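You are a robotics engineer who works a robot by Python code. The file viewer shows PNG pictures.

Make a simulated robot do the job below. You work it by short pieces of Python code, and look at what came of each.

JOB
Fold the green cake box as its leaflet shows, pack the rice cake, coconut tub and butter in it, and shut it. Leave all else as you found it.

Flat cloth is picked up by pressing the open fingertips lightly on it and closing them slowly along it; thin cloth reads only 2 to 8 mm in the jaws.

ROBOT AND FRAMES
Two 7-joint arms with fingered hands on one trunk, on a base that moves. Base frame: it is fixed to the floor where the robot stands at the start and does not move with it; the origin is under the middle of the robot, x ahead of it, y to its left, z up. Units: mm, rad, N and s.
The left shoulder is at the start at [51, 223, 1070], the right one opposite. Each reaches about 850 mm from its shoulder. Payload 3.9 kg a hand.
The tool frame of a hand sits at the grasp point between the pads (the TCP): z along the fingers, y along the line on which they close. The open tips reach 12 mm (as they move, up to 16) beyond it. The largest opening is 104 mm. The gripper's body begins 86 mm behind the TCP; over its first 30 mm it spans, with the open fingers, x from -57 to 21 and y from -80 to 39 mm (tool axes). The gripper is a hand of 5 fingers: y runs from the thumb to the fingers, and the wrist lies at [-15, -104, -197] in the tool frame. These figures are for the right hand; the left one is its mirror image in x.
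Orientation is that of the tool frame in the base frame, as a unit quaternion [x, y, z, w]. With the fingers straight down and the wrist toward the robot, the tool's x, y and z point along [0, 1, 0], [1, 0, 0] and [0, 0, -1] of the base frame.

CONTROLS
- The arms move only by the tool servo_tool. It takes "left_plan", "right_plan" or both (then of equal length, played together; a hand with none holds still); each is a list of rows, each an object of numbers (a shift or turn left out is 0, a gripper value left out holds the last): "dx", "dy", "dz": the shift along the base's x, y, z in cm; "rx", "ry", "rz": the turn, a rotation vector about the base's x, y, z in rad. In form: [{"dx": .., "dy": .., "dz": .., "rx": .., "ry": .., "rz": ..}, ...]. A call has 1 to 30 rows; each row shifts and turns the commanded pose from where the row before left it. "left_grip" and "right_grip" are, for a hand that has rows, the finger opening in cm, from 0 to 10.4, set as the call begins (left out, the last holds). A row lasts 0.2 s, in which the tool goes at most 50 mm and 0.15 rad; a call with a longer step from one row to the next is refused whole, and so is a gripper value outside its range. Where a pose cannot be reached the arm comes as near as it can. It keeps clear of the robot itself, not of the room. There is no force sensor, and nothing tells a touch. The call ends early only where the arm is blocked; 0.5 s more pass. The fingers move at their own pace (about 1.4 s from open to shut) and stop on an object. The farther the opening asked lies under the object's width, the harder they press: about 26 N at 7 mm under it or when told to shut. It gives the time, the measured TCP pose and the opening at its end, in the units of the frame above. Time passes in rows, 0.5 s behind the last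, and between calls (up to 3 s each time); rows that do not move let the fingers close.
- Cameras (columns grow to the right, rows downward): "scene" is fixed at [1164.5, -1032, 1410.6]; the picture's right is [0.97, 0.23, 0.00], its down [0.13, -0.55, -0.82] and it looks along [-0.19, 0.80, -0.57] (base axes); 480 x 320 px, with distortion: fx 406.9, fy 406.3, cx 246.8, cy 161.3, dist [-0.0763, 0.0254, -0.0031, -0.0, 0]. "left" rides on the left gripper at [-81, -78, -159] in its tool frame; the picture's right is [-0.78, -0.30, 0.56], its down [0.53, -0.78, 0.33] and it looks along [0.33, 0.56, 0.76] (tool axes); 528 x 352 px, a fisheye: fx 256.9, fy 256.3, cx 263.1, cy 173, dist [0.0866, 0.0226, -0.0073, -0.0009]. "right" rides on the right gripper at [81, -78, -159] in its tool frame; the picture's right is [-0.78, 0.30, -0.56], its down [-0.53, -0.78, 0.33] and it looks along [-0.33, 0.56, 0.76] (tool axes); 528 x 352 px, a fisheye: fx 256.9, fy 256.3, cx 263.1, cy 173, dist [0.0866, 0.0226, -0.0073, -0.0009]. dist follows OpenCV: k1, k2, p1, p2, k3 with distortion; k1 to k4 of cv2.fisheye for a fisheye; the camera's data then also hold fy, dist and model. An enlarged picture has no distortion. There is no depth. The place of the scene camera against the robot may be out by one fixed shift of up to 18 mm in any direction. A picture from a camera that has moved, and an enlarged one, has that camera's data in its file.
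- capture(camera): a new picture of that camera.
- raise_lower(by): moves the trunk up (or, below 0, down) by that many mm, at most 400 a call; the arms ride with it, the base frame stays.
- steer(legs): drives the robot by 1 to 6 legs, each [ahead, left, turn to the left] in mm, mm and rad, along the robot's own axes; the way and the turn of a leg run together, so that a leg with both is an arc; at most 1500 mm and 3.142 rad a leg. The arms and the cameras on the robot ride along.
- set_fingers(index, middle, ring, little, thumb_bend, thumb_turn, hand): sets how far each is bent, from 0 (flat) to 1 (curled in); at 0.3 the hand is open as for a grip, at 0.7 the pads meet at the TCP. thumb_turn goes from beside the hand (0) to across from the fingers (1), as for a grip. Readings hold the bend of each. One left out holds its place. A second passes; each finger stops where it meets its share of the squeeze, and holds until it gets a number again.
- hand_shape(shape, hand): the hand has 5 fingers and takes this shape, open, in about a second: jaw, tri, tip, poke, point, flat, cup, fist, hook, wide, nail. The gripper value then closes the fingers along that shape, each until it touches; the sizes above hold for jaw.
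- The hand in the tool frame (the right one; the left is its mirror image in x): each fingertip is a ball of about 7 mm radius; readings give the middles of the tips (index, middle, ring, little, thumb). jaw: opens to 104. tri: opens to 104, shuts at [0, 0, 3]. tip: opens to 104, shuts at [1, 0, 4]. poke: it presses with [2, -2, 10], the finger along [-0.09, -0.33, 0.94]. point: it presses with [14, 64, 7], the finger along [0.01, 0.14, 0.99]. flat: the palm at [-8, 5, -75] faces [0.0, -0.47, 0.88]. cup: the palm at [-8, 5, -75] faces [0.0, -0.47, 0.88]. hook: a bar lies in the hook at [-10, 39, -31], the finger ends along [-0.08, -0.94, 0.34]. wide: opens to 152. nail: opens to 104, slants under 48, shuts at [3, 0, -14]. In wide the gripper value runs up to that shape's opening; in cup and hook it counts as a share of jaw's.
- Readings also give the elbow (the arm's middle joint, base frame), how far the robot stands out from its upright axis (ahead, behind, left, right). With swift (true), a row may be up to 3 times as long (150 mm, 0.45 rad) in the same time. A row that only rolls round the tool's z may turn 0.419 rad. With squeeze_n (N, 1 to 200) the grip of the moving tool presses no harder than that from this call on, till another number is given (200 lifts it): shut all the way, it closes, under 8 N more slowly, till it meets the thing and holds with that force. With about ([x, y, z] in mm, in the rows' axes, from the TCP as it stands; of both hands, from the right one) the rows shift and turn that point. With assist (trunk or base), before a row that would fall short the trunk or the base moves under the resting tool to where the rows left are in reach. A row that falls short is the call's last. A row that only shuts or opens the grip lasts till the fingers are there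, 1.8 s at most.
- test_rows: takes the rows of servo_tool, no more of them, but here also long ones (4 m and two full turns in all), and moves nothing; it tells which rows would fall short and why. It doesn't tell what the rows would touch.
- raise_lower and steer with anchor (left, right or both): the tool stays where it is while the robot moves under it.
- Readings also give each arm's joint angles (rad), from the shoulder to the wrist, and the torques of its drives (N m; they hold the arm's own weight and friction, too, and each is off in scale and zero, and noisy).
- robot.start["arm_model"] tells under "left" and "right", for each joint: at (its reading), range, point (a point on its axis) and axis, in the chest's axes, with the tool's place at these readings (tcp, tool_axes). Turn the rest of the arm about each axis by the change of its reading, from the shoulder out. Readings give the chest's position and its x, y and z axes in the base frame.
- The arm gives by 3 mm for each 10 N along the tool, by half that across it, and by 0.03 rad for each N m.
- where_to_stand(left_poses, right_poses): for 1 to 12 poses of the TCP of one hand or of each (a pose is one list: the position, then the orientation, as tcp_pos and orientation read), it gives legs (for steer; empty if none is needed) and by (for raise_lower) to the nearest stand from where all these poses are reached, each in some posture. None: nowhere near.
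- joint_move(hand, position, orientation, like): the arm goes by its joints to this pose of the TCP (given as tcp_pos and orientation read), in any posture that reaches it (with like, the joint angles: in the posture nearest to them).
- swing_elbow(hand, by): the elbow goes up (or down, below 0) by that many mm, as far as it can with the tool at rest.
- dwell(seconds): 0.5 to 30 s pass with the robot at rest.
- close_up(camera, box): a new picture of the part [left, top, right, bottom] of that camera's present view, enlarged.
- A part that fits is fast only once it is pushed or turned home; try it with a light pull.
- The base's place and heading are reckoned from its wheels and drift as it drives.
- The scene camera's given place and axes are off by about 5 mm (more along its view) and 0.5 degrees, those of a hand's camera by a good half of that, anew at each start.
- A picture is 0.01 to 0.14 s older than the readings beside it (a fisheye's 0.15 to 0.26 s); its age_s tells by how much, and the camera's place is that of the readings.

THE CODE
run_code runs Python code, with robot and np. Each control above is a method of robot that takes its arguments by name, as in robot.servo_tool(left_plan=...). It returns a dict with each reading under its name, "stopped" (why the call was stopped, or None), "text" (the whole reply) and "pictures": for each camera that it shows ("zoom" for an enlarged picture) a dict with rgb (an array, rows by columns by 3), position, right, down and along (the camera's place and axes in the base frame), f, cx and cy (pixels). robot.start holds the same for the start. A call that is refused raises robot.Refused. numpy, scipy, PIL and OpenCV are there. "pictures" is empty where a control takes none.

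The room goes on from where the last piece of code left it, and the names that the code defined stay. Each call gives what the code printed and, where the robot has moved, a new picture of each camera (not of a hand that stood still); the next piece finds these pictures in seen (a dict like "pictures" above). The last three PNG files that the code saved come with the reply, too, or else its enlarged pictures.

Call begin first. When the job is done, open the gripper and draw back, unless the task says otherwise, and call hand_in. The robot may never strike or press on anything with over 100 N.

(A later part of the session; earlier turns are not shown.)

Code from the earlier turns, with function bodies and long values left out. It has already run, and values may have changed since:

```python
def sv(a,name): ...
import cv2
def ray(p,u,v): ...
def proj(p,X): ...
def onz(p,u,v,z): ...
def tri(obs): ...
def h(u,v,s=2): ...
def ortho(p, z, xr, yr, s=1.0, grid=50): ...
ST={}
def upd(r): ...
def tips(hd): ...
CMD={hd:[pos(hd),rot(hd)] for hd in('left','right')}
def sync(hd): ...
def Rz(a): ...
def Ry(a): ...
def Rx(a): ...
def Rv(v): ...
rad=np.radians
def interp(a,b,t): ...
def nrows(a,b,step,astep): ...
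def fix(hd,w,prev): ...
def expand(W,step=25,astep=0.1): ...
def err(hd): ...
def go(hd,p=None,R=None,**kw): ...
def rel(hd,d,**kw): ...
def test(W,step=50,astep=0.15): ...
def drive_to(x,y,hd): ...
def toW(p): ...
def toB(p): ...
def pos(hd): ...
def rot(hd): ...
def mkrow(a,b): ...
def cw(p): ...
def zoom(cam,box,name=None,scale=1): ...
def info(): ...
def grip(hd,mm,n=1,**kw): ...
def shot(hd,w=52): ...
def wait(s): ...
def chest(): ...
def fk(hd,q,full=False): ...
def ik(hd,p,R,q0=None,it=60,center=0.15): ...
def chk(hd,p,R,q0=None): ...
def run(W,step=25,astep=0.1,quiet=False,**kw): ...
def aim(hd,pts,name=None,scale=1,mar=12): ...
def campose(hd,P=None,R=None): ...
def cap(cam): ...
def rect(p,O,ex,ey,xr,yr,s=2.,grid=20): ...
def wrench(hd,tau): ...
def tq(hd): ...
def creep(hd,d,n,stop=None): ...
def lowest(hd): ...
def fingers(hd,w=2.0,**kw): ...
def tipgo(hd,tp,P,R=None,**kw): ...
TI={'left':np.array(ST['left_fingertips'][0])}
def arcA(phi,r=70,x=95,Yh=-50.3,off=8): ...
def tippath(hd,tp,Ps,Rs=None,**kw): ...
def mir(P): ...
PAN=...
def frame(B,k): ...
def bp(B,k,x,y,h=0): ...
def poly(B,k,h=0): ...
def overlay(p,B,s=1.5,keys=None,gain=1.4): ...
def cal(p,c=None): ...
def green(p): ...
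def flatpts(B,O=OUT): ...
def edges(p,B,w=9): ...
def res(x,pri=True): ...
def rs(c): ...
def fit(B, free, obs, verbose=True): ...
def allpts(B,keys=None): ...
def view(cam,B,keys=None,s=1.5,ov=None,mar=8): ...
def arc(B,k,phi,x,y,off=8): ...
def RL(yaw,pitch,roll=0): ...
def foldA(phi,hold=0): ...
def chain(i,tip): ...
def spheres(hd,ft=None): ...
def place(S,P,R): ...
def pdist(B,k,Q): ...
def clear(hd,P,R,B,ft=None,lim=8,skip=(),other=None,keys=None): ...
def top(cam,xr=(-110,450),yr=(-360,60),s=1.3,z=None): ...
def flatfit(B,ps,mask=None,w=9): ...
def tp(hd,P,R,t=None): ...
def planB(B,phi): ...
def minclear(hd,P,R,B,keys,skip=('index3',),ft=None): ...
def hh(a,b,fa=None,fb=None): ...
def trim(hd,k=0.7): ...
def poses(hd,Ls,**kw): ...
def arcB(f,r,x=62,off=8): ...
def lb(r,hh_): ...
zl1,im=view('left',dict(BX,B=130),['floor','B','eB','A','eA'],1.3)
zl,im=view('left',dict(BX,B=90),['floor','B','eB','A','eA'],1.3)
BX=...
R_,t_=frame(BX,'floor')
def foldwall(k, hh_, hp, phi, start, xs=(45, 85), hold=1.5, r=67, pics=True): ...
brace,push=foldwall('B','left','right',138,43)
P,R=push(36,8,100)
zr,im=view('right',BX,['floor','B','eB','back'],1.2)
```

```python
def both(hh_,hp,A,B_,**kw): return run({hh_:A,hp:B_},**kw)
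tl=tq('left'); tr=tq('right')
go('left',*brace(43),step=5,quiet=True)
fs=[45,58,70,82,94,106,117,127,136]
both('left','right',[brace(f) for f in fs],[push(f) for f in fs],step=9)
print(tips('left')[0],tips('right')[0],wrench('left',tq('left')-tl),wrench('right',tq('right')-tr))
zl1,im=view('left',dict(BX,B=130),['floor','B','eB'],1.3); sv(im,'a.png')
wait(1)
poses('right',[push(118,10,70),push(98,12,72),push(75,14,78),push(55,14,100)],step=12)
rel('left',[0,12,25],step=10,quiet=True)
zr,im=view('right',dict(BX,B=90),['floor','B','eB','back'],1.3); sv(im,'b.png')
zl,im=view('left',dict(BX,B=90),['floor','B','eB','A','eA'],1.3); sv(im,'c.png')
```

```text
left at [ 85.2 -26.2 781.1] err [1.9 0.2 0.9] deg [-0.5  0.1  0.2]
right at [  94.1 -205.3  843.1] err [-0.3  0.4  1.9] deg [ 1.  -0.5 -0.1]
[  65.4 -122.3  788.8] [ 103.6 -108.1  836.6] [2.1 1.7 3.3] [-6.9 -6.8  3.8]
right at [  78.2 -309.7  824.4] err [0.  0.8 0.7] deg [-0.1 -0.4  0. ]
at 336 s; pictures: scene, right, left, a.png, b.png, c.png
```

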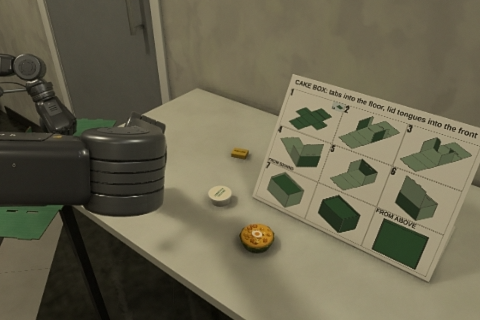

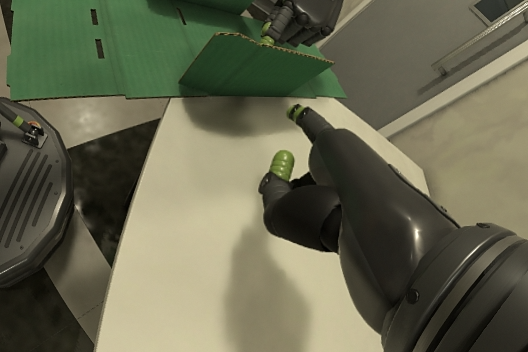

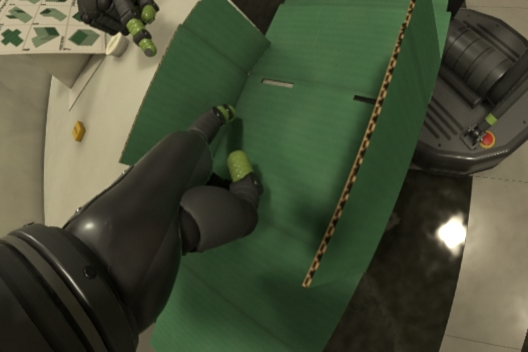

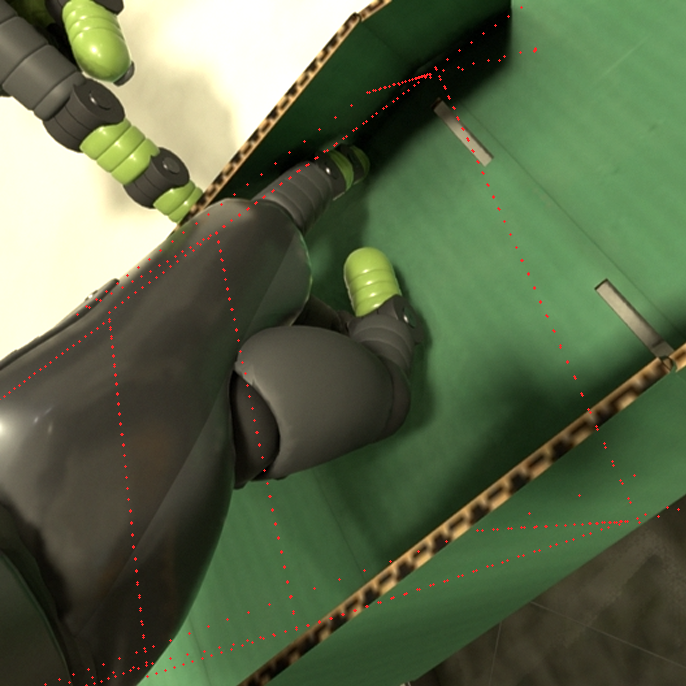

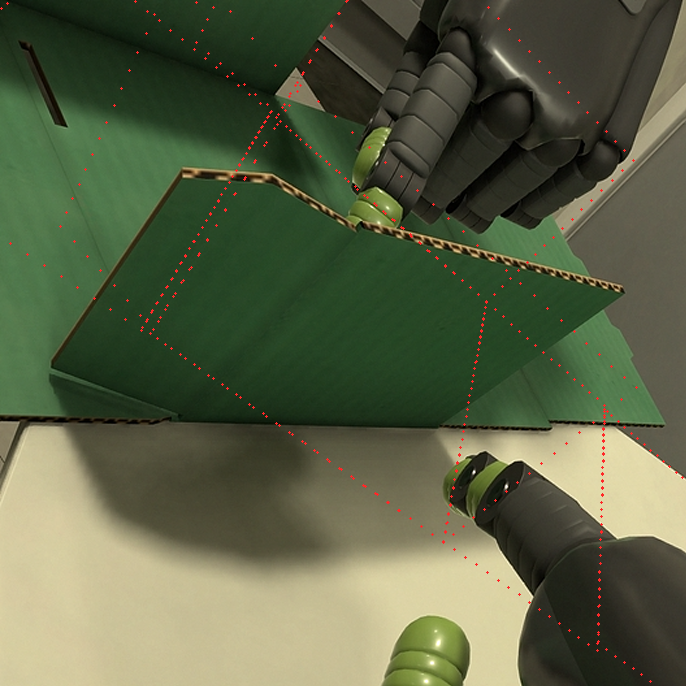

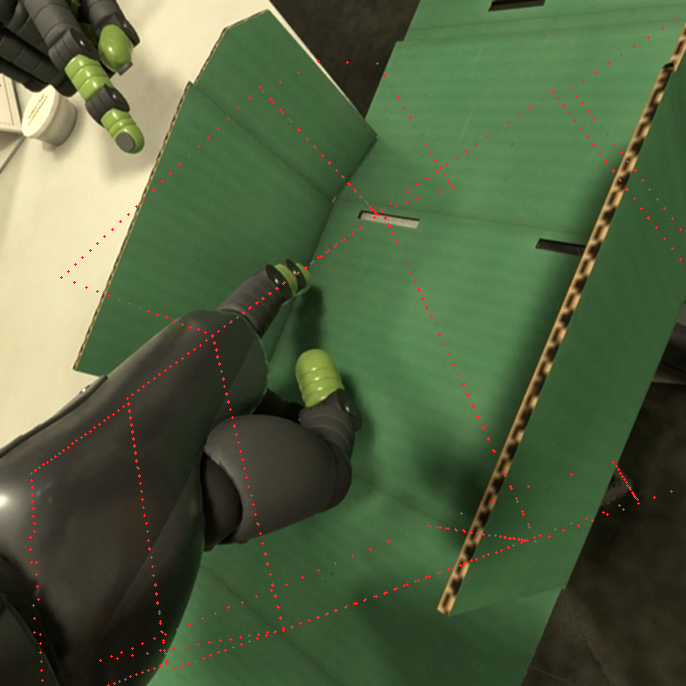

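```python
BX.update(th=28,B=85)
BX=fit(BX,['x','y','th','A','B','eB'],[(zr,1.3,'floor',127,85.5,276,95),(zr,1.3,'eB',-38,-163,182,174),(zr,1.3,'eB',-38,-87.5,52,372),(zr,1.3,'B',3,-175.3,358,227),(zr,1.3,'back',211,-85,549,426),(zr,1.3,'B',127,-175.3,623,290),(zr,1.3,'lid',331,-81,663,423),(zr,1.3,'floor',127,-85.5,440,426),
(zl,1.3,'B',127,-175.3,74,369),(zl,1.3,'floor',3,-86,333,200),(zl,1.3,'eB',-38,-87.5,377,138),(zl,1.3,'eB',-38,-163,267,10),(zl,1.3,'floor',127,85.5,565,588),(zl,1.3,'A',127,175.3,443,611),(zl,1.3,'A',3,175.3,668,67),(zl,1.3,'front',-92,-86.7,396,42)])
R_,t_=frame(BX,'floor'); print((tips('left')[0]-t_)@R_)
def com(B):
    s=0;m=0
    for k in PAN:
        c=np.array(PAN[k],np.float32); M=cv2.moments(c); a=abs(M['m00']); s=s+a*bp(B,k,M['m10']/M['m00'],M['m01']/M['m00']); m+=a
    return s/m
print(com(BX))
b=fit(dict(BX,B=120,th=10),['x','y','th','B'],[(zl1,1.3,'B',3,-175.3,356,17),(zl1,1.3,'floor',7,-65,438,103),(zl1,1.3,'floor',7,-29,489,162),(zl1,1.3,'floor',7,29,601,286),(zl1,1.3,'A',3,175.3,668,364)])
```

```text
{'x': -14.8, 'y': -93.5, 'th': 33.6, 'A': 97.3, 'eA': 0, 'B': 82.4, 'eB': 17.4, 'front': -2.3} res [0.9 1.2 1.6 1.3 0.6 0.2 1.3 1.9 2.3 2.1 1.8 1.9 4.3 1.4 0.9 4.2]
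[ 57.7 -59.6  31.2]
[ 40.2 -58.5 792.9]
{'x': 11.7, 'y': -57.4, 'th': 4.9, 'A': 97.3, 'eA': 0, 'B': 122.9, 'eB': 17.4, 'front': -2.3} res [1.9 1.1 1.  1.9 0.5]
at 336 s; pictures: none, as the robot has not moved
```

```python
rel('left',[0,5,110],step=15)
go('right',[30,-450,900],RL(50,5))
upd(robot.hand_shape(shape='jaw',hand='left')); wait(3); grip('left',45); grip('left',45,4)
print(ST['left_bend'],ST['left_fingertips'])
def wallpinch(B,k,x,r,hd):
    P=bp(B,k,x,(85.5+r)*(1 if k=='A' else -1)); lean=90-B[k]
    if hd=='left': return P,RL(B['th']-90,lean if k=='B' else -lean)
    return P,RL(B['th']+90,lean if k=='A' else -lean)
P,R=wallpinch(BX,'B',52,70,'left'); chk('left',P,R)
go('left',P+[0,0,75],R); trim('left')
zl,im=view('left',BX,['floor','B','eB','A','eA'],1.3); sv(im,'c.png')
```

```text
left at [ 83.4  -8.9 915.9] err [0.1 0.5 0.7] deg [-0.2 -0.  -0.2]
right at [  29.  -449.6  900.5] err [-1.   0.4  0.5] deg [ 0.  -0.2 -0.2]
[0.53, 0.52, 0.52, 0.52, 0.52, 1.0] [[-6.4, 30.5, 4.1], [10.7, 30.3, 3.7], [26.9, 30.8, 0.3], [43.6, 32.4, -11.9], [0.3, -29.7, 2.8]]
left [  81.  -143.6  852.2] e 0.0 margin 0.82 q [1.14, 0.57, -1.31, 1.7, 1.14, -1.11, 0.09] elbow [-112.9  184.3 1054. ]
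left at [  82.5 -144.5  927.4] err [ 1.5 -0.9  0.2] deg [-0.1 -0.2 -0.1]
at 348 s; pictures: scene, right, left, c.png
```

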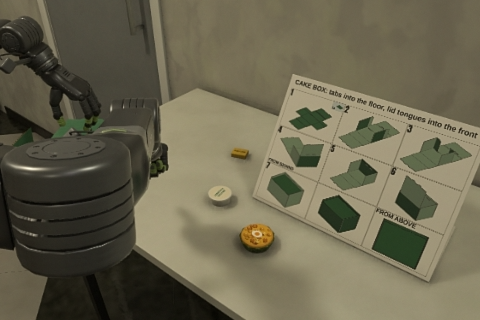

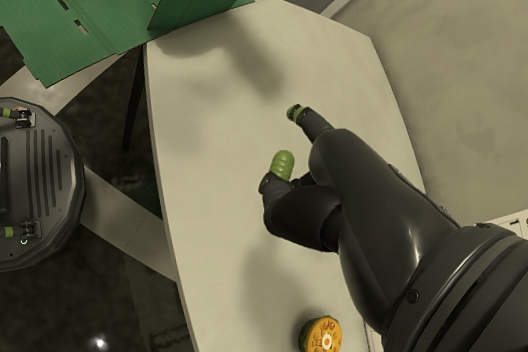

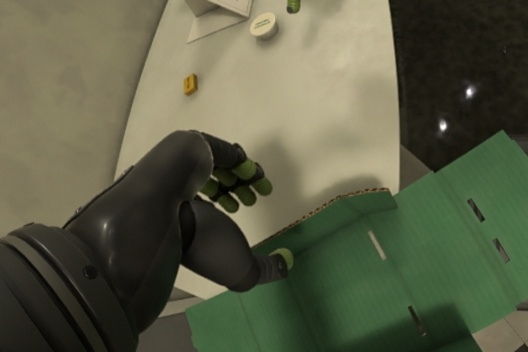

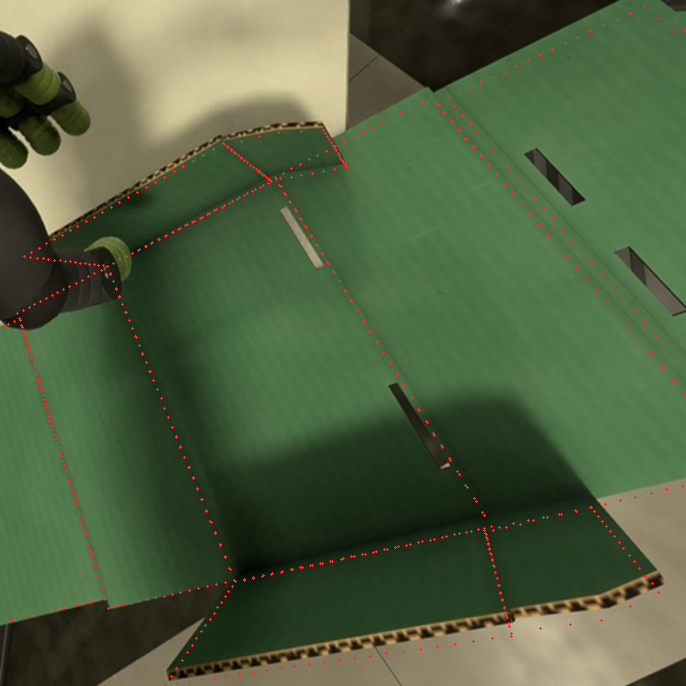

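```python
go('left',P,R,step=15)
grip('left',0,1,squeeze_n=15); grip('left',0,2); print(ST['left_finger_gap'],ST['left_bend'],ST['left_fingertips'])
def carry(hd,B,B2,**kw):
    R1,t1=frame(B,'floor'); R2,t2=frame(B2,'floor'); D=R2@R1.T
    return go(hd,t2+D@(CMD[hd][0]-t1),D@CMD[hd][1],**kw)
B2=dict(BX,x=40,y=-150,th=12); carry('left',BX,B2,step=12,astep=0.06)
B3=dict(BX,x=100,y=-185,th=0); carry('left',B2,B3,step=12,astep=0.06)
grip('left',45,1); grip('left',45,1)
rel('left',[0,-8,80],step=15)
BX=B3
zl,im=view('left',BX,['floor','B','eB','A','eA'],1.3); sv(im,'c.png')
zr,im=view('right',BX,['floor','B','eB','back','front'],1.3); sv(im,'b.png')
```

```text
left at [  81.7 -143.3  852.2] err [0.7 0.3 0. ] deg [ 0.1  0.1 -0. ]
0.0 [0.71, 0.71, 0.72, 0.72, 0.68, 1.0] [[-6.6, 4.1, 3.5], [11.6, 1.1, 4.3], [28.1, 1.3, -0.3], [42.0, 0.9, -12.3], [-1.4, -9.4, 1.9]]
left at [ 110.5 -231.   853.6] err [-0.   0.9  1.4] deg [0.3 0.3 0.5]
left at [ 153.  -280.   852.1] err [ 1.  -0.2 -0.1] deg [0.3 0.4 0.2]
left at [ 151.3 -287.2  931. ] err [-0.7  0.6 -1.2] deg [0.4 0.4 0.2]
at 361 s; pictures: scene, left, c.png, b.png
```

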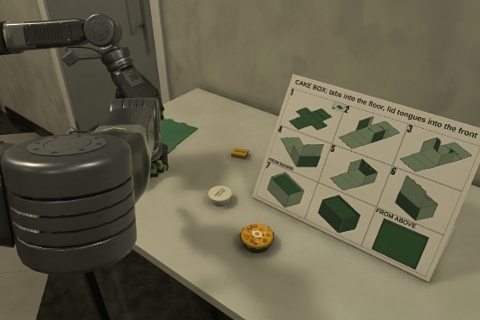

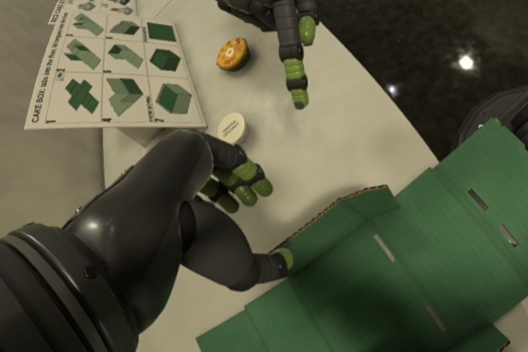

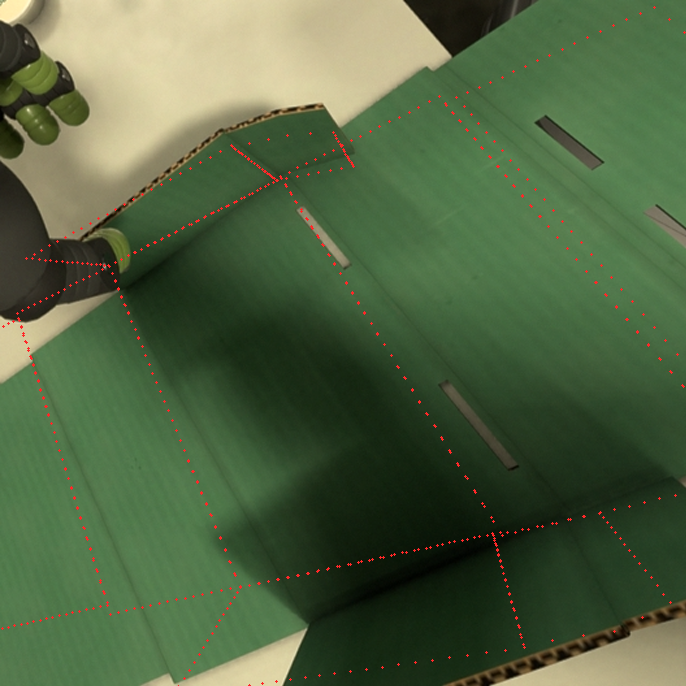

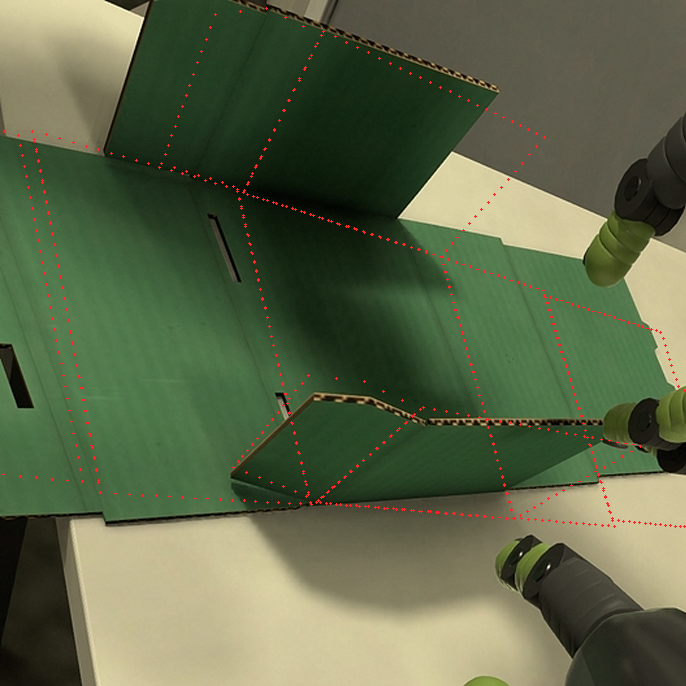

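```python
BX=fit(BX,['x','y','th','A','B','eB'],[(zr,1.3,'floor',127,85.5,399,217),(zr,1.3,'eB',-38,-163,314,397),(zr,1.3,'eB',-38,-87.5,232,476),(zr,1.3,'B',3,-175.3,424,422),(zr,1.3,'back',211,85,500,237),(zr,1.3,'A',127,175.3,498,90),(zr,1.3,'front',-92,-86.7,105,522),(zr,1.3,'eA',-38,87.5,106,152),
(zl,1.3,'eB',-38,-87.5,355,153),(zl,1.3,'eB',-38,-163,323,106),(zl,1.3,'floor',127,85.5,310,625),(zl,1.3,'B',3,-175.3,220,132),(zl,1.3,'back',211,85,175,681),(zl,1.3,'front',-92,-86.7,427,67)])
rel('left',[0,70,20])
upd(robot.hand_shape(shape='fist',hand='left')); wait(2)
fingers('left',w=5,index=0,ring=0,thumb_bend=1,thumb_turn=1)
```

```text
{'x': 85.5, 'y': -185.4, 'th': 8.3, 'A': 98.2, 'eA': 0, 'B': 77.7, 'eB': 17.5, 'front': -2.3} res [2.6 1.9 1.3 1.1 1.9 1.1 0.7 1.7 1.5 1.8 1.6 1.9 2.2 5. ]
left at [ 151.4 -217.4  953.4] err [-0.6  0.3  1.2] deg [0.2 0.2 0. ]
left [0.77, 1.0, 0.2, 1.0, 1.0, 0.24] [[-7.5, 16.3, -28.2], [10.3, -6.8, -57.3], [31.3, 73.6, -12.2], [36.5, -9.9, -65.9], [-31.7, 35.2, -35.0]]
at 372 s; pictures: scene, left
```

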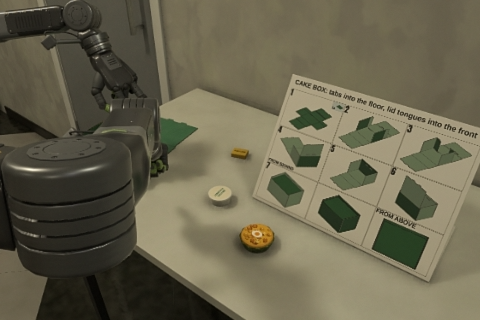

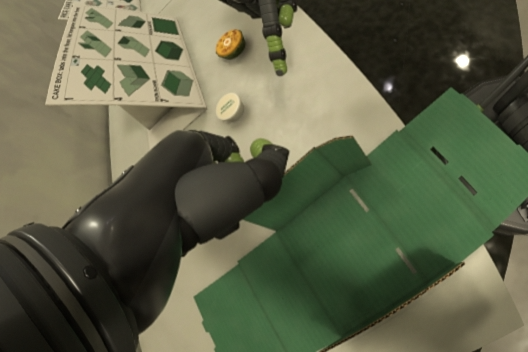

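```python
upd(robot.hand_shape(shape='jaw',hand='left')); wait(3)
upd(robot.hand_shape(shape='point',hand='left')); wait(3)
fingers('left',w=5,index=0,ring=0)
T2={'left':(np.array(ST['left_fingertips'][0])+ST['left_fingertips'][2])/2}
def foldwall2(k,hh_,hp,x=64,r=67):
    sg=1 if k=='A' else -1
    RH=RL(BX['th']+sg*90,10); Yw=BX['th']-sg*88
    def brace(f,dz=-2.5): return tp(hh_,bp(BX,'floor',x,sg*(85.5-max(8/np.tan(rad(180-f)/2),6)),8+dz),RH,T2[hh_])
    def push(f,off=8,rr=r): return tp(hp,bp(dict(BX,**{k:f}),k,x,sg*(85.5+rr),-off),RL(Yw,np.interp(f,[35,65,95,135],[-9,-3,7,18])))
    return brace,push
brace,push=foldwall2('B','left','right')
for f in(80,140): print(clear('left',*brace(f),dict(BX,B=f),skip=('index3','ring3'),other=push(f)),clear('right',*push(f),dict(BX,B=f),skip=('index3',)))
chk('left',*brace(80)); chk('right',*push(70));
```

```text
left [0.01, 1.0, 0.23, 1.0, 0.98, 0.87] [[-11.8, 95.9, -24.1], [10.0, -6.7, -57.5], [29.9, 71.5, -12.2], [36.8, -10.9, -66.5], [-17.7, 30.3, -26.8]]
['B-index2 3'] []
['B-ring2 -8', 'index1-other index3 4'] []
left [ 138.9 -170.7  785. ] e 0.0 margin 0.68 q [1.1, 0.28, -1.23, 1.11, 1.37, -1.15, -0.74] elbow [ -86.9   93.9 1025.3]
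right [ 187.1 -384.2  816.1] e 0.0 margin 0.56 q [1.16, 0.38, -0.98, 0.66, 1.68, -1.45, -1.57] elbow [ -83.9 -530.1 1050. ]
at 387 s; pictures: scene, left
```

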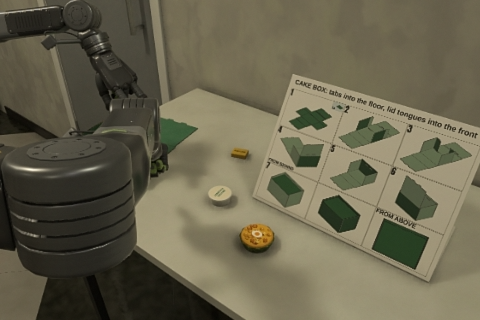

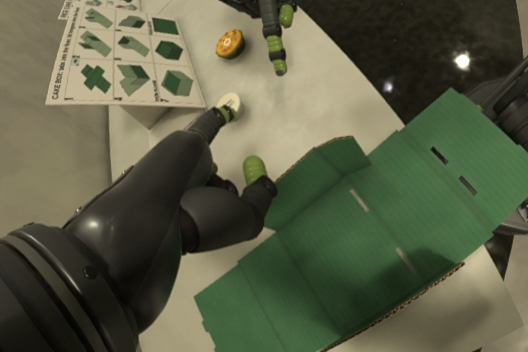

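```python
fingers('left',w=2,ring=0)
```

```text
left [0.01, 1.0, 0.0, 1.0, 0.98, 0.87] [[-11.8, 95.9, -24.1], [10.0, -6.7, -57.5], [32.6, 97.8, -24.4], [36.8, -10.9, -66.5], [-17.7, 30.3, -26.8]]
at 390 s; pictures: scene
```

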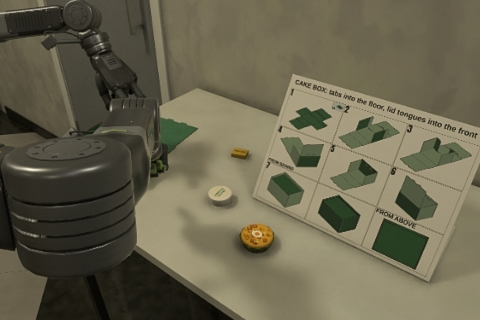

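```python
T2={'left':(np.array(ST['left_fingertips'][0])+ST['left_fingertips'][2])/2}
def foldwall2(k,hh_,hp,x=64,r=67):
    sg=1 if k=='A' else -1
    def brace(f,dz=-2.5): return tp(hh_,bp(BX,'floor',x,sg*(85.5-max(8/np.tan(rad(180-f)/2),6)),8+dz),RL(BX['th']+sg*90,np.interp(f,[90,135],[12,7])),T2[hh_])
    def push(f,off=8,rr=r): return tp(hp,bp(dict(BX,**{k:f}),k,x,sg*(85.5+rr),-off),RL(BX['th']-sg*88,np.interp(f,[35,65,95,135],[-9,-3,7,20])))
    return brace,push
brace,push=foldwall2('B','left','right')
P,R=brace(90,0)
for d in([0,25,100],[0,20,60],[0,8,20]): print(clear('left',P+d,R,BX))
go('left',P+[0,25,110],R); trim('left')
go('left',P+[0,20,55],R,step=15,quiet=True); go('left',P+[0,5,6],R,step=12); trim('left')
go('right',*push(62,12,85)); trim('right')
tl=tq('left'); tr=tq('right')
go('left',*brace(80),step=5,quiet=True)
fs=[70,82,94,106,117,127,135,142]
both('left','right',[brace(max(f,80)) for f in fs],[push(f) for f in fs],step=9)
print(tips('left')[[0,2]],tips('right')[0],wrench('left',tq('left')-tl),wrench('right',tq('right')-tr))
zl1,im=view('right',dict(BX,B=138),['floor','B','eB'],1.1); sv(im,'a.png')
wait(2)
poses('right',[push(122,10,70),push(100,12,72),push(78,14,78),push(60,14,100)],step=12)
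rel('left',[0,15,25],step=10,quiet=True)
zr,im=view('right',dict(BX,B=90),['floor','B','eB','A'],1.3); sv(im,'b.png')
```

```text
[]
[]
[]
left at [ 134.3 -130.2  897.2] err [-1.   0.4 -0. ] deg [0.1 0.4 0. ]
left at [ 134.5 -150.   792.2] err [-0.8  0.6 -1. ] deg [ 0.1 -0.2 -0.1]
right at [ 190.9 -402.6  820.7] err [ 1.   0.3 -0.9] deg [ 0.5 -0.1  0.1]
left at [ 133.5 -135.1  773.6] err [ 0.3  6.1 -2.4] deg [0.  0.  0.6]
right at [ 177.9 -312.2  844.8] err [ 1.7 -2.3  4.9] deg [ 0.9 -0.1  0.4]
[[ 137.5 -234.2  786.5]
 [ 181.6 -230.4  787.1]] [ 156.5 -222.2  831.2] [ 4.1  4.9 -5.4] [ -5.4 -11.8  13.5]
right at [ 191.3 -414.1  831.3] err [-0.3  0.1  0.2] deg [-0.2 -0.  -0.2]
at 407 s; pictures: scene, right, left, a.png, b.png
```

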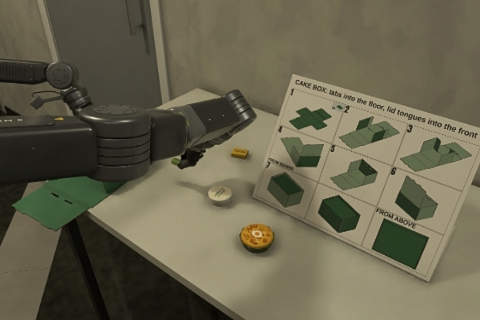

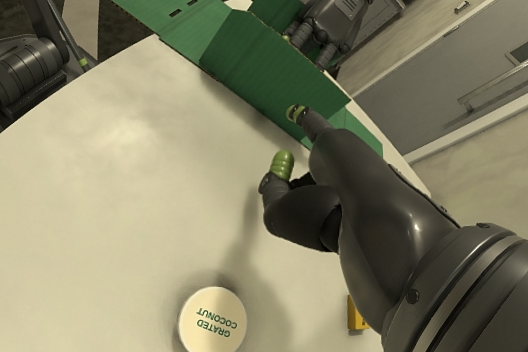

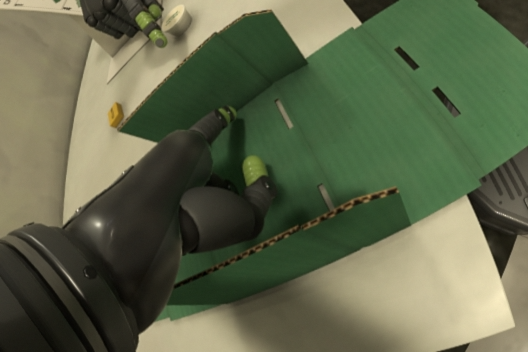

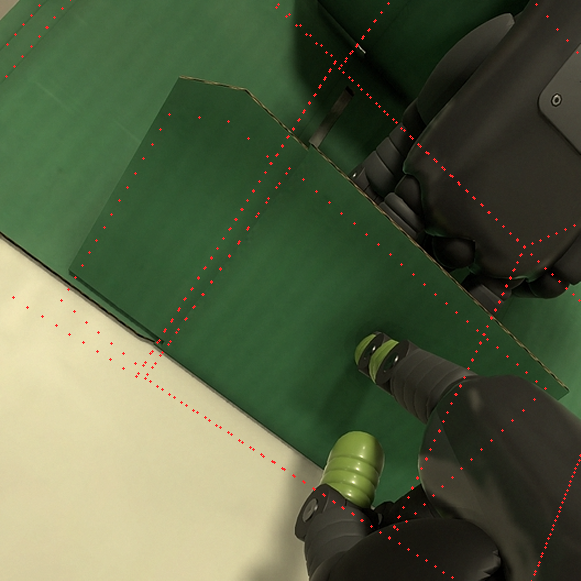

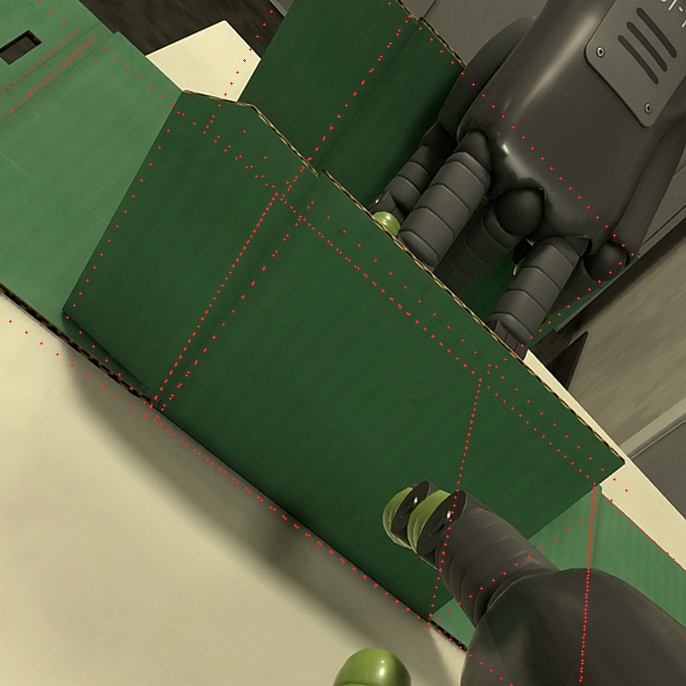

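```python
rel('left',[0,10,100],step=15)
go('right',[90,-420,900],RL(60,5))
BX['B']=90
zr,im=view('right',BX,['floor','B','eB','A','eA'],1.3); sv(im,'b.png')
zl,im=view('left',BX,['floor','B','eB','A','eA'],1.3); sv(im,'c.png')
```

```text
left at [ 133.1 -114.7  901.6] err [-0.1  1.5  0.6] deg [0.  0.1 0.1]
right at [  89.1 -421.1  900. ] err [-0.9 -1.1  0. ] deg [ 0.  -0.2 -0.2]
at 411 s; pictures: scene, right, left, b.png, c.png
```

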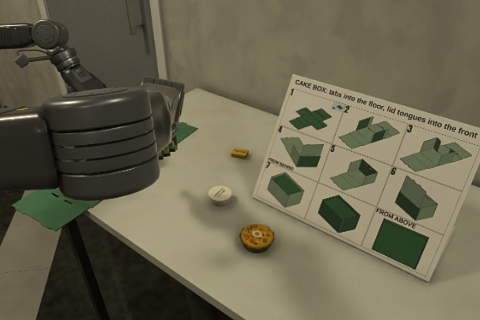

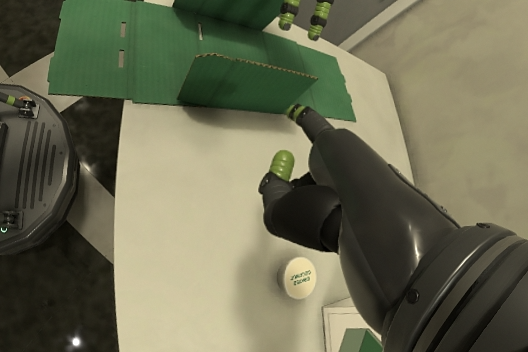

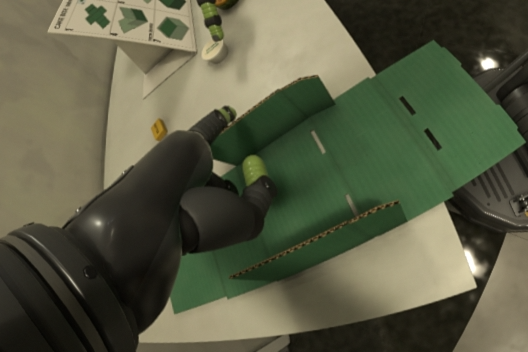

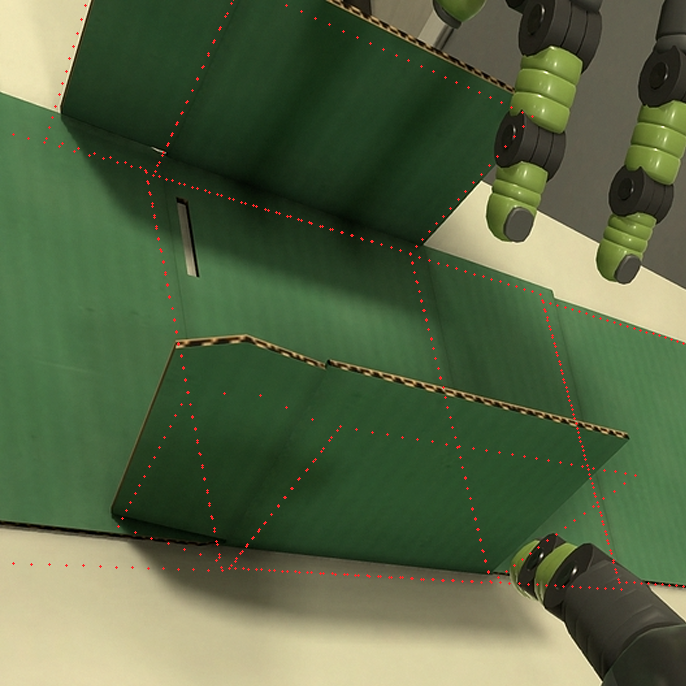

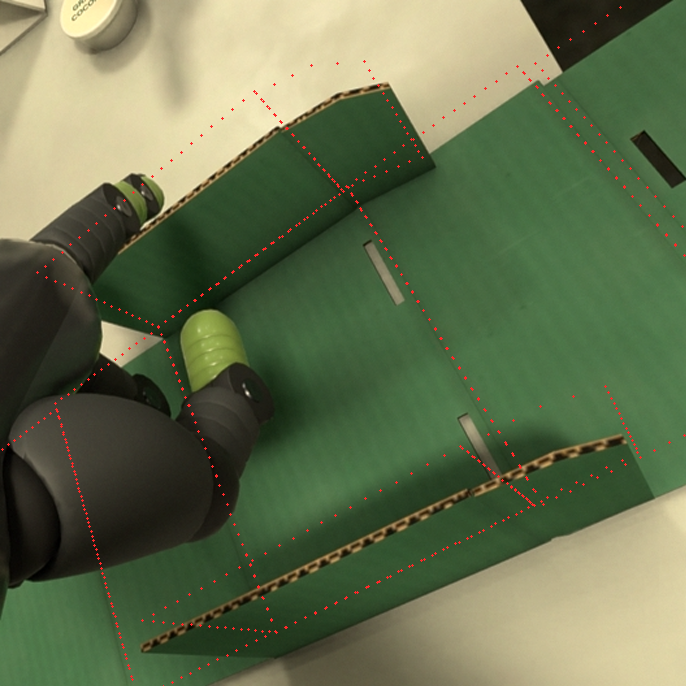

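```python
BX=fit(BX,['x','y','th','A','B','eB','eA'],[(zr,1.3,'floor',127,85.5,423,243),(zr,1.3,'eB',-38,-163,176,343),(zr,1.3,'eB',-38,-87.5,112,511),(zr,1.3,'B',3,-175.3,329,363),(zr,1.3,'back',211,85,552,290),(zr,1.3,'B',127,-175.3,628,435),(zr,1.3,'eA',-38,87.5,62,110),
(zl,1.3,'eB',-38,-87.5,435,166),(zl,1.3,'eB',-38,-163,387,86),(zl,1.3,'floor',127,85.5,275,657),(zl,1.3,'B',3,-175.3,278,129),(zl,1.3,'A',127,175.3,143,649),(zl,1.3,'eA',-38,163,623,439),(zl,1.3,'eA',-38,87.5,654,497),(zl,1.3,'front',-92,-86.7,537,81),(zl,1.3,'floor',127,-85.5,162,337)])
```

```text
{'x': 86.8, 'y': -173.4, 'th': 6.3, 'A': 97.9, 'eA': -2.7, 'B': 96.1, 'eB': 8.8, 'front': -2.3} res [3.2 0.9 1.3 1.  2.9 1.9 1.6 1.4 0.7 2.2 1.3 2.2 1.7 2.2 2.2 0.3]
at 411 s; pictures: none, as the robot has not moved
```

```python
rel('left',[0,0,30],quiet=True)
upd(robot.hand_shape(shape='jaw',hand='left')); wait(4); grip('left',40); grip('left',40,4); print(ST['left_bend'])
SHUT={'right':[[6,7,4],[-11,7,4],[-27,8,0],[-42,10,-12],[0,-8,3]]}; SHUT['left']=[[-a,b,c] for a,b,c in SHUT['right']]
def earpush(k,hp,e,off=8,r=30,z=55,B=None,pit=15):
    B=B or BX; sg=1 if k=='A' else -1
    P=bp(dict(B,**{k:91,'e'+k:e}),'e'+k,3-r,sg*(85.5+z),-off)
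    return tp(hp,P,RL(B['th']-sg*np.interp(e,[0,60,100,140],[65,45,25,5]),pit))
PB=wallpinch(dict(BX,B=92),'B',50,62,'left'); chk('left',*PB)
q=None
for e in(0,45,90,115,140):
    H=earpush('B','right',e); q,er,m,el=ik('right',*H,q)
    print(e,round(m,2),clear('right',*H,dict(BX,B=91,eB=e),skip=('index3',),other=(*PB,SHUT['left'])),clear('left',*PB,dict(BX,B=92,eB=e),ft=SHUT['left'],keys=['eB','A']))
```

```text
[0.55, 0.55, 0.54, 0.55, 0.54, 1.0]
left [ 145.6 -250.7  844.8] e 0.0 margin 0.58 q [1.13, 0.18, -1.15, 1.09, 1.46, -1.09, -0.77] elbow [ -76.2   65.1 1035.5]
0 0.75 [] []
45 0.61 [] []
90 0.54 [] []
115 0.54 [] []
140 0.57 ['eB-index2 7', 'index3-other thumb3 19'] []
at 419 s; pictures: scene, left
```

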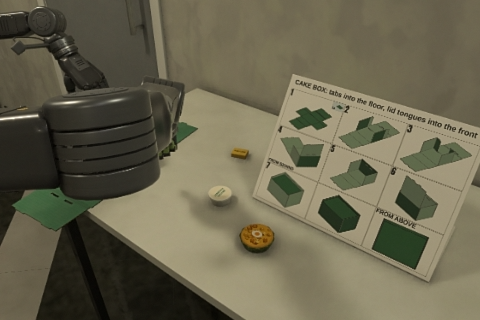

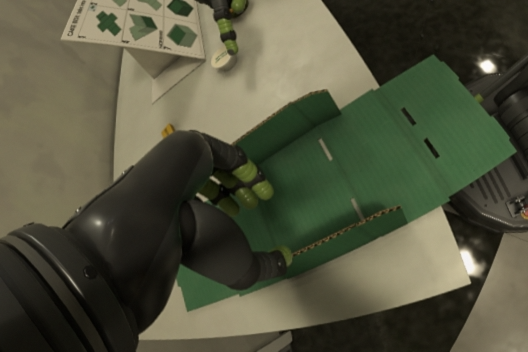

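```python
go('right',*earpush('B','right',-5,off=45,z=70)); trim('right')
P,R=PB
go('left',P+[0,4,65],R); trim('left')
go('left',P+[0,2,0],R,step=15)
grip('left',0,1,squeeze_n=200); grip('left',0,2); print(ST['left_bend'],ST['left_fingertips'])
go('right',*earpush('B','right',5,off=14),step=12); trim('right')
zl,im=view('left',dict(BX,B=93),['floor','B','eB'],1.2); sv(im,'c.png')
```

```text
right at [  57.2 -404.9  855.8] err [-0.1 -0.8  1.3] deg [-0.1 -0.1  0.1]
left at [ 146.1 -247.6  911.3] err [ 0.5 -0.9  1.5] deg [ 0.1 -0.   0.5]
left at [ 145.5 -248.1  845.6] err [-0.2  0.6  0.8] deg [0.2 0.  0. ]
[0.69, 0.71, 0.71, 0.72, 0.69, 1.0] [[-6.6, 4.8, 4.7], [9.7, 3.4, 4.3], [27.8, 2.3, -0.2], [41.7, 1.3, -12.3], [-1.0, -8.6, 2.0]]
right at [  44.1 -367.6  838.2] err [-1.4  0.7 -0.7] deg [ 0.2  0.  -0.2]
at 428 s; pictures: scene, right, left, c.png
```

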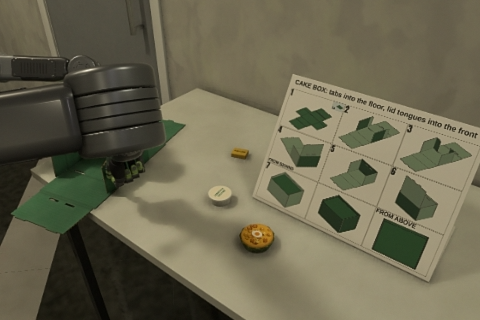

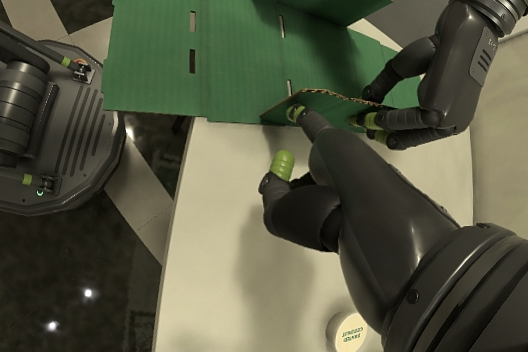

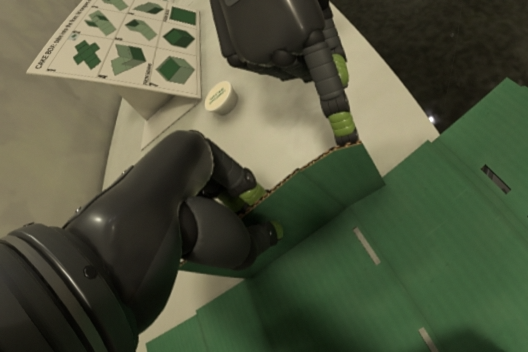

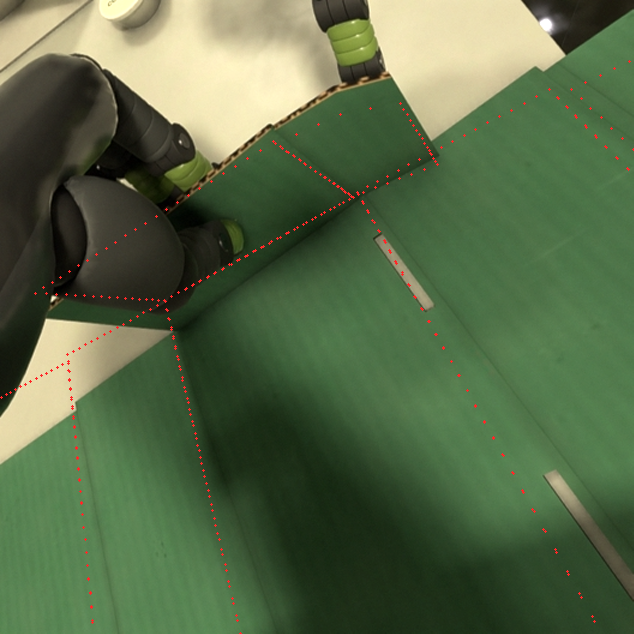

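```python
tr=tq('right'); ims=[]
def pic(cam,B,keys,s=0.8,ov=None):
    z,im=view(cam,B,keys,s,ov); ims.append(im); return z
def flush(name='a.png'):
    H=max(i.shape[0] for i in ims); sv(np.hstack([np.pad(i,((0,H-i.shape[0]),(0,0),(0,0))) for i in ims]),name); ims.clear()
poses('right',[earpush('B','right',e) for e in(10,25,40,55,70)],step=6,astep=0.08,quiet=True)
print(tips('right')[0],wrench('right',tq('right')-tr))
z1=pic('left',dict(BX,B=91,eB=70),['floor','B','eB'])
poses('right',[earpush('B','right',e) for e in(85,100,112,124,135)],step=6,astep=0.08,quiet=True)
print(tips('right')[0],wrench('right',tq('right')-tr))
z2=pic('left',dict(BX,B=91,eB=135),['floor','B','eB'])
wait(1.5)
poses('right',[earpush('B','right',e,off=o) for e,o in((120,10),(100,14),(75,20),(55,30))],step=10,quiet=True)
z3=pic('left',dict(BX,B=91,eB=90),['floor','B','eB']); flush()
```

```text
[  79.6 -227.7  839.2] [ 0.5  1.7 -2.6]
[ 107.  -232.6  835.2] [-2.   4.7 -2.5]
at 438 s; pictures: scene, right, a.png
```

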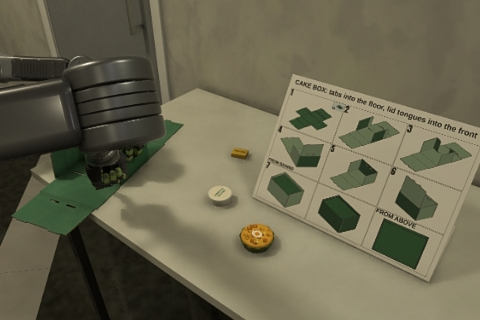

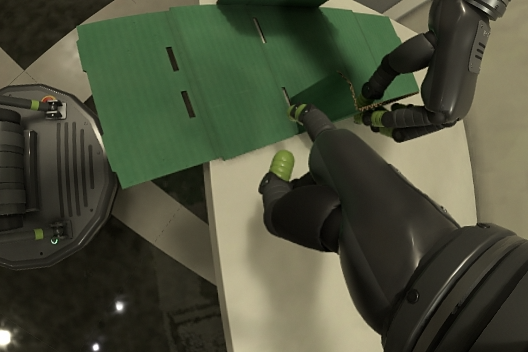

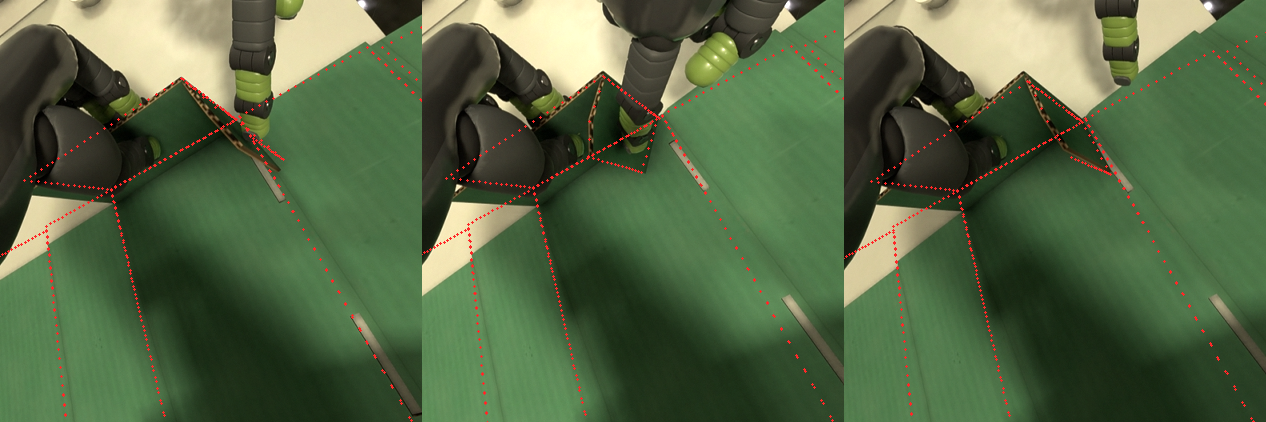

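```python
grip('left',40,1); grip('left',40,1)
rel('left',[0,0,60],step=15)
go('right',*earpush('B','right',70,off=50,z=90),quiet=True)
BX.update(B=92,eB=95,th=11)
zl,im=view('left',BX,['floor','B','eB','eA'],1.3); sv(im,'c.png')
zr,im=view('right',BX,['floor','B','eB'],1.3); sv(im,'b.png')
```

```text
left at [ 145.9 -247.4  903.4] err [ 0.3  1.4 -1.4] deg [ 0.   0.  -0.1]
at 442 s; pictures: scene, right, left, c.png, b.png
```

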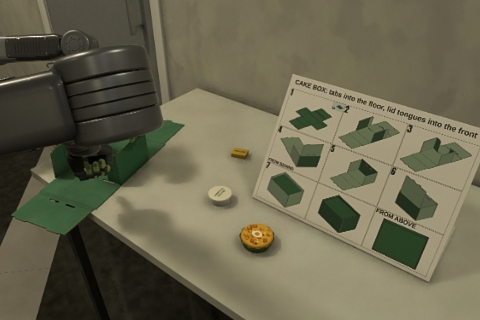

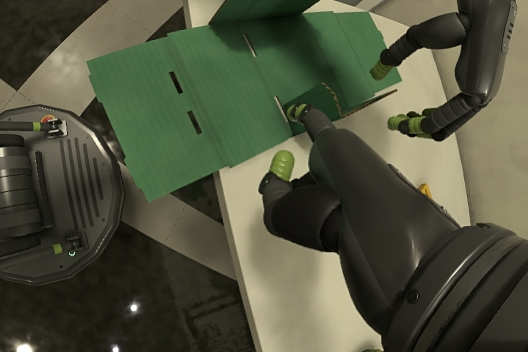

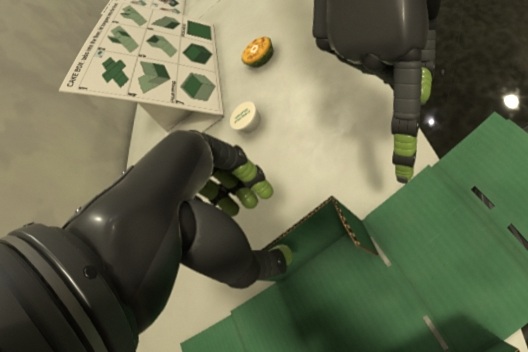

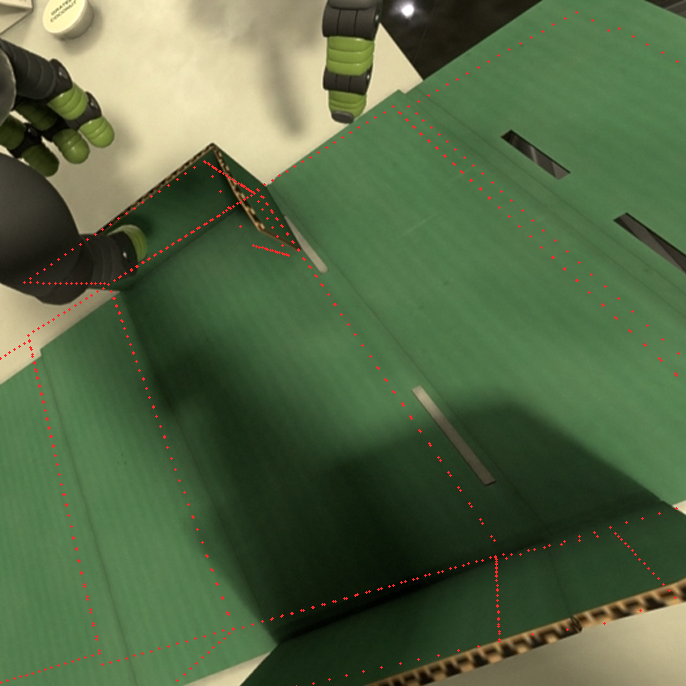

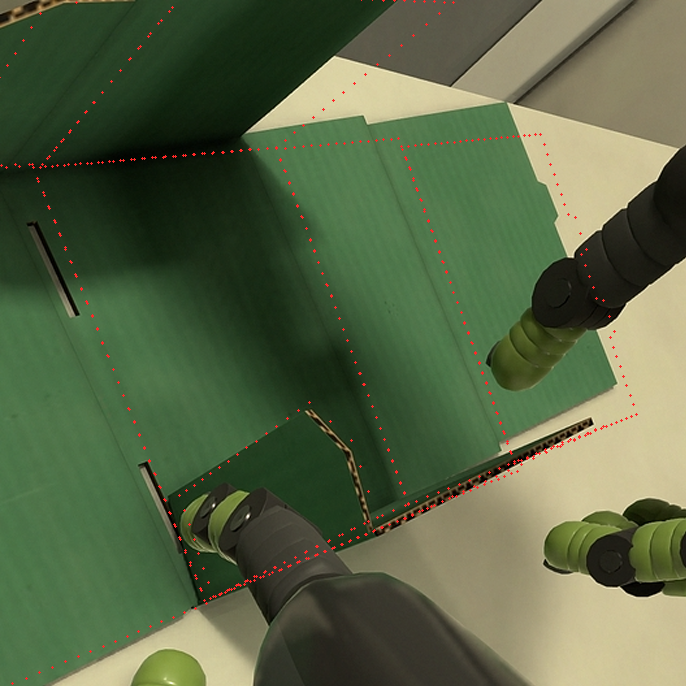

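```python
BX=fit(BX,['x','y','th','A','B','eB'],[(zr,1.3,'floor',127,85.5,245,135),(zr,1.3,'eB',-38,-163,307,410),(zr,1.3,'eB',-38,-87.5,168,497),(zr,1.3,'B',3,-175.3,375,531),(zr,1.3,'back',211,85,363,116),(zr,1.3,'B',127,-175.3,591,421),(zr,1.3,'lid',331,81,507,102),(zr,1.3,'lid',331,-81,616,383),
(zl,1.3,'floor',127,85.5,278,644),(zl,1.3,'B',3,-175.3,213,146),(zl,1.3,'A',3,175.3,578,623),(zl,1.3,'front',-92,-86.7,398,91),(zl,1.3,'floor',127,-85.5,121,290),(zl,1.3,'eB',-38,-163,261,228)])
go('left',[110,20,940],RL(-65,10))
go('right',[90,-330,940],RL(70,5))
upd(robot.hand_shape(shape='jaw',hand='right')); upd(robot.hand_shape(shape='point',hand='left')); wait(3)
fingers('left',w=2,index=0); grip('right',40); grip('right',40,4); print(ST['right_bend'])
TI['left']=np.array(ST['left_fingertips'][0])
PA=wallpinch(dict(BX,A=93),'A',50,62,'right'); chk('right',*PA)
q=None
for e in(0,45,90,115,135):
    H=earpush('A','left',e); q,er,m,el=ik('left',*H,q)
    print(e,round(m,2),clear('left',*H,dict(BX,A=91,eA=e),skip=('index3',),other=(*PA,SHUT['right'])),clear('right',*PA,dict(BX,A=92,eA=e),ft=SHUT['right'],keys=['eB','eA','B']))
```

```text
{'x': 74.1, 'y': -176.1, 'th': 14.5, 'A': 97.7, 'eA': -2.7, 'B': 89.4, 'eB': 100.1, 'front': -2.3} res [2.6 1.8 0.5 1.8 0.7 1.  1.2 0.4 1.1 0.4 1.7 0.6 0.9 1. ]
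left at [110.3  20.2 942. ] err [0.3 0.2 2. ] deg [-0.4 -0.1 -0.5]
right at [  88.3 -329.7  940. ] err [-1.7  0.3  0. ] deg [-0.   0.3  0.3]
left [0.0, 1.0, 1.0, 1.0, 0.99, 0.88] [[-12.2, 96.5, -24.5], [9.9, -7.1, -56.9], [24.4, -10.0, -62.2], [37.0, -10.6, -67.2], [-16.6, 31.3, -26.8]]
[0.55, 0.55, 0.54, 0.54, 0.55, 1.0]
right [101.9 -83.9 844.7] e 0.0 margin 0.41 q [1.17, 0.01, -1.2, 0.93, 1.61, -1.21, -1.1] elbow [ -69.7 -404.7 1045.3]
0 0.39 [] []
45 0.32 [] []
90 0.32 [] []
115 0.36 [] []
135 0.4 ['eA-index2 7', 'index3-other thumb3 21'] []
at 459 s; pictures: scene, right, left
```

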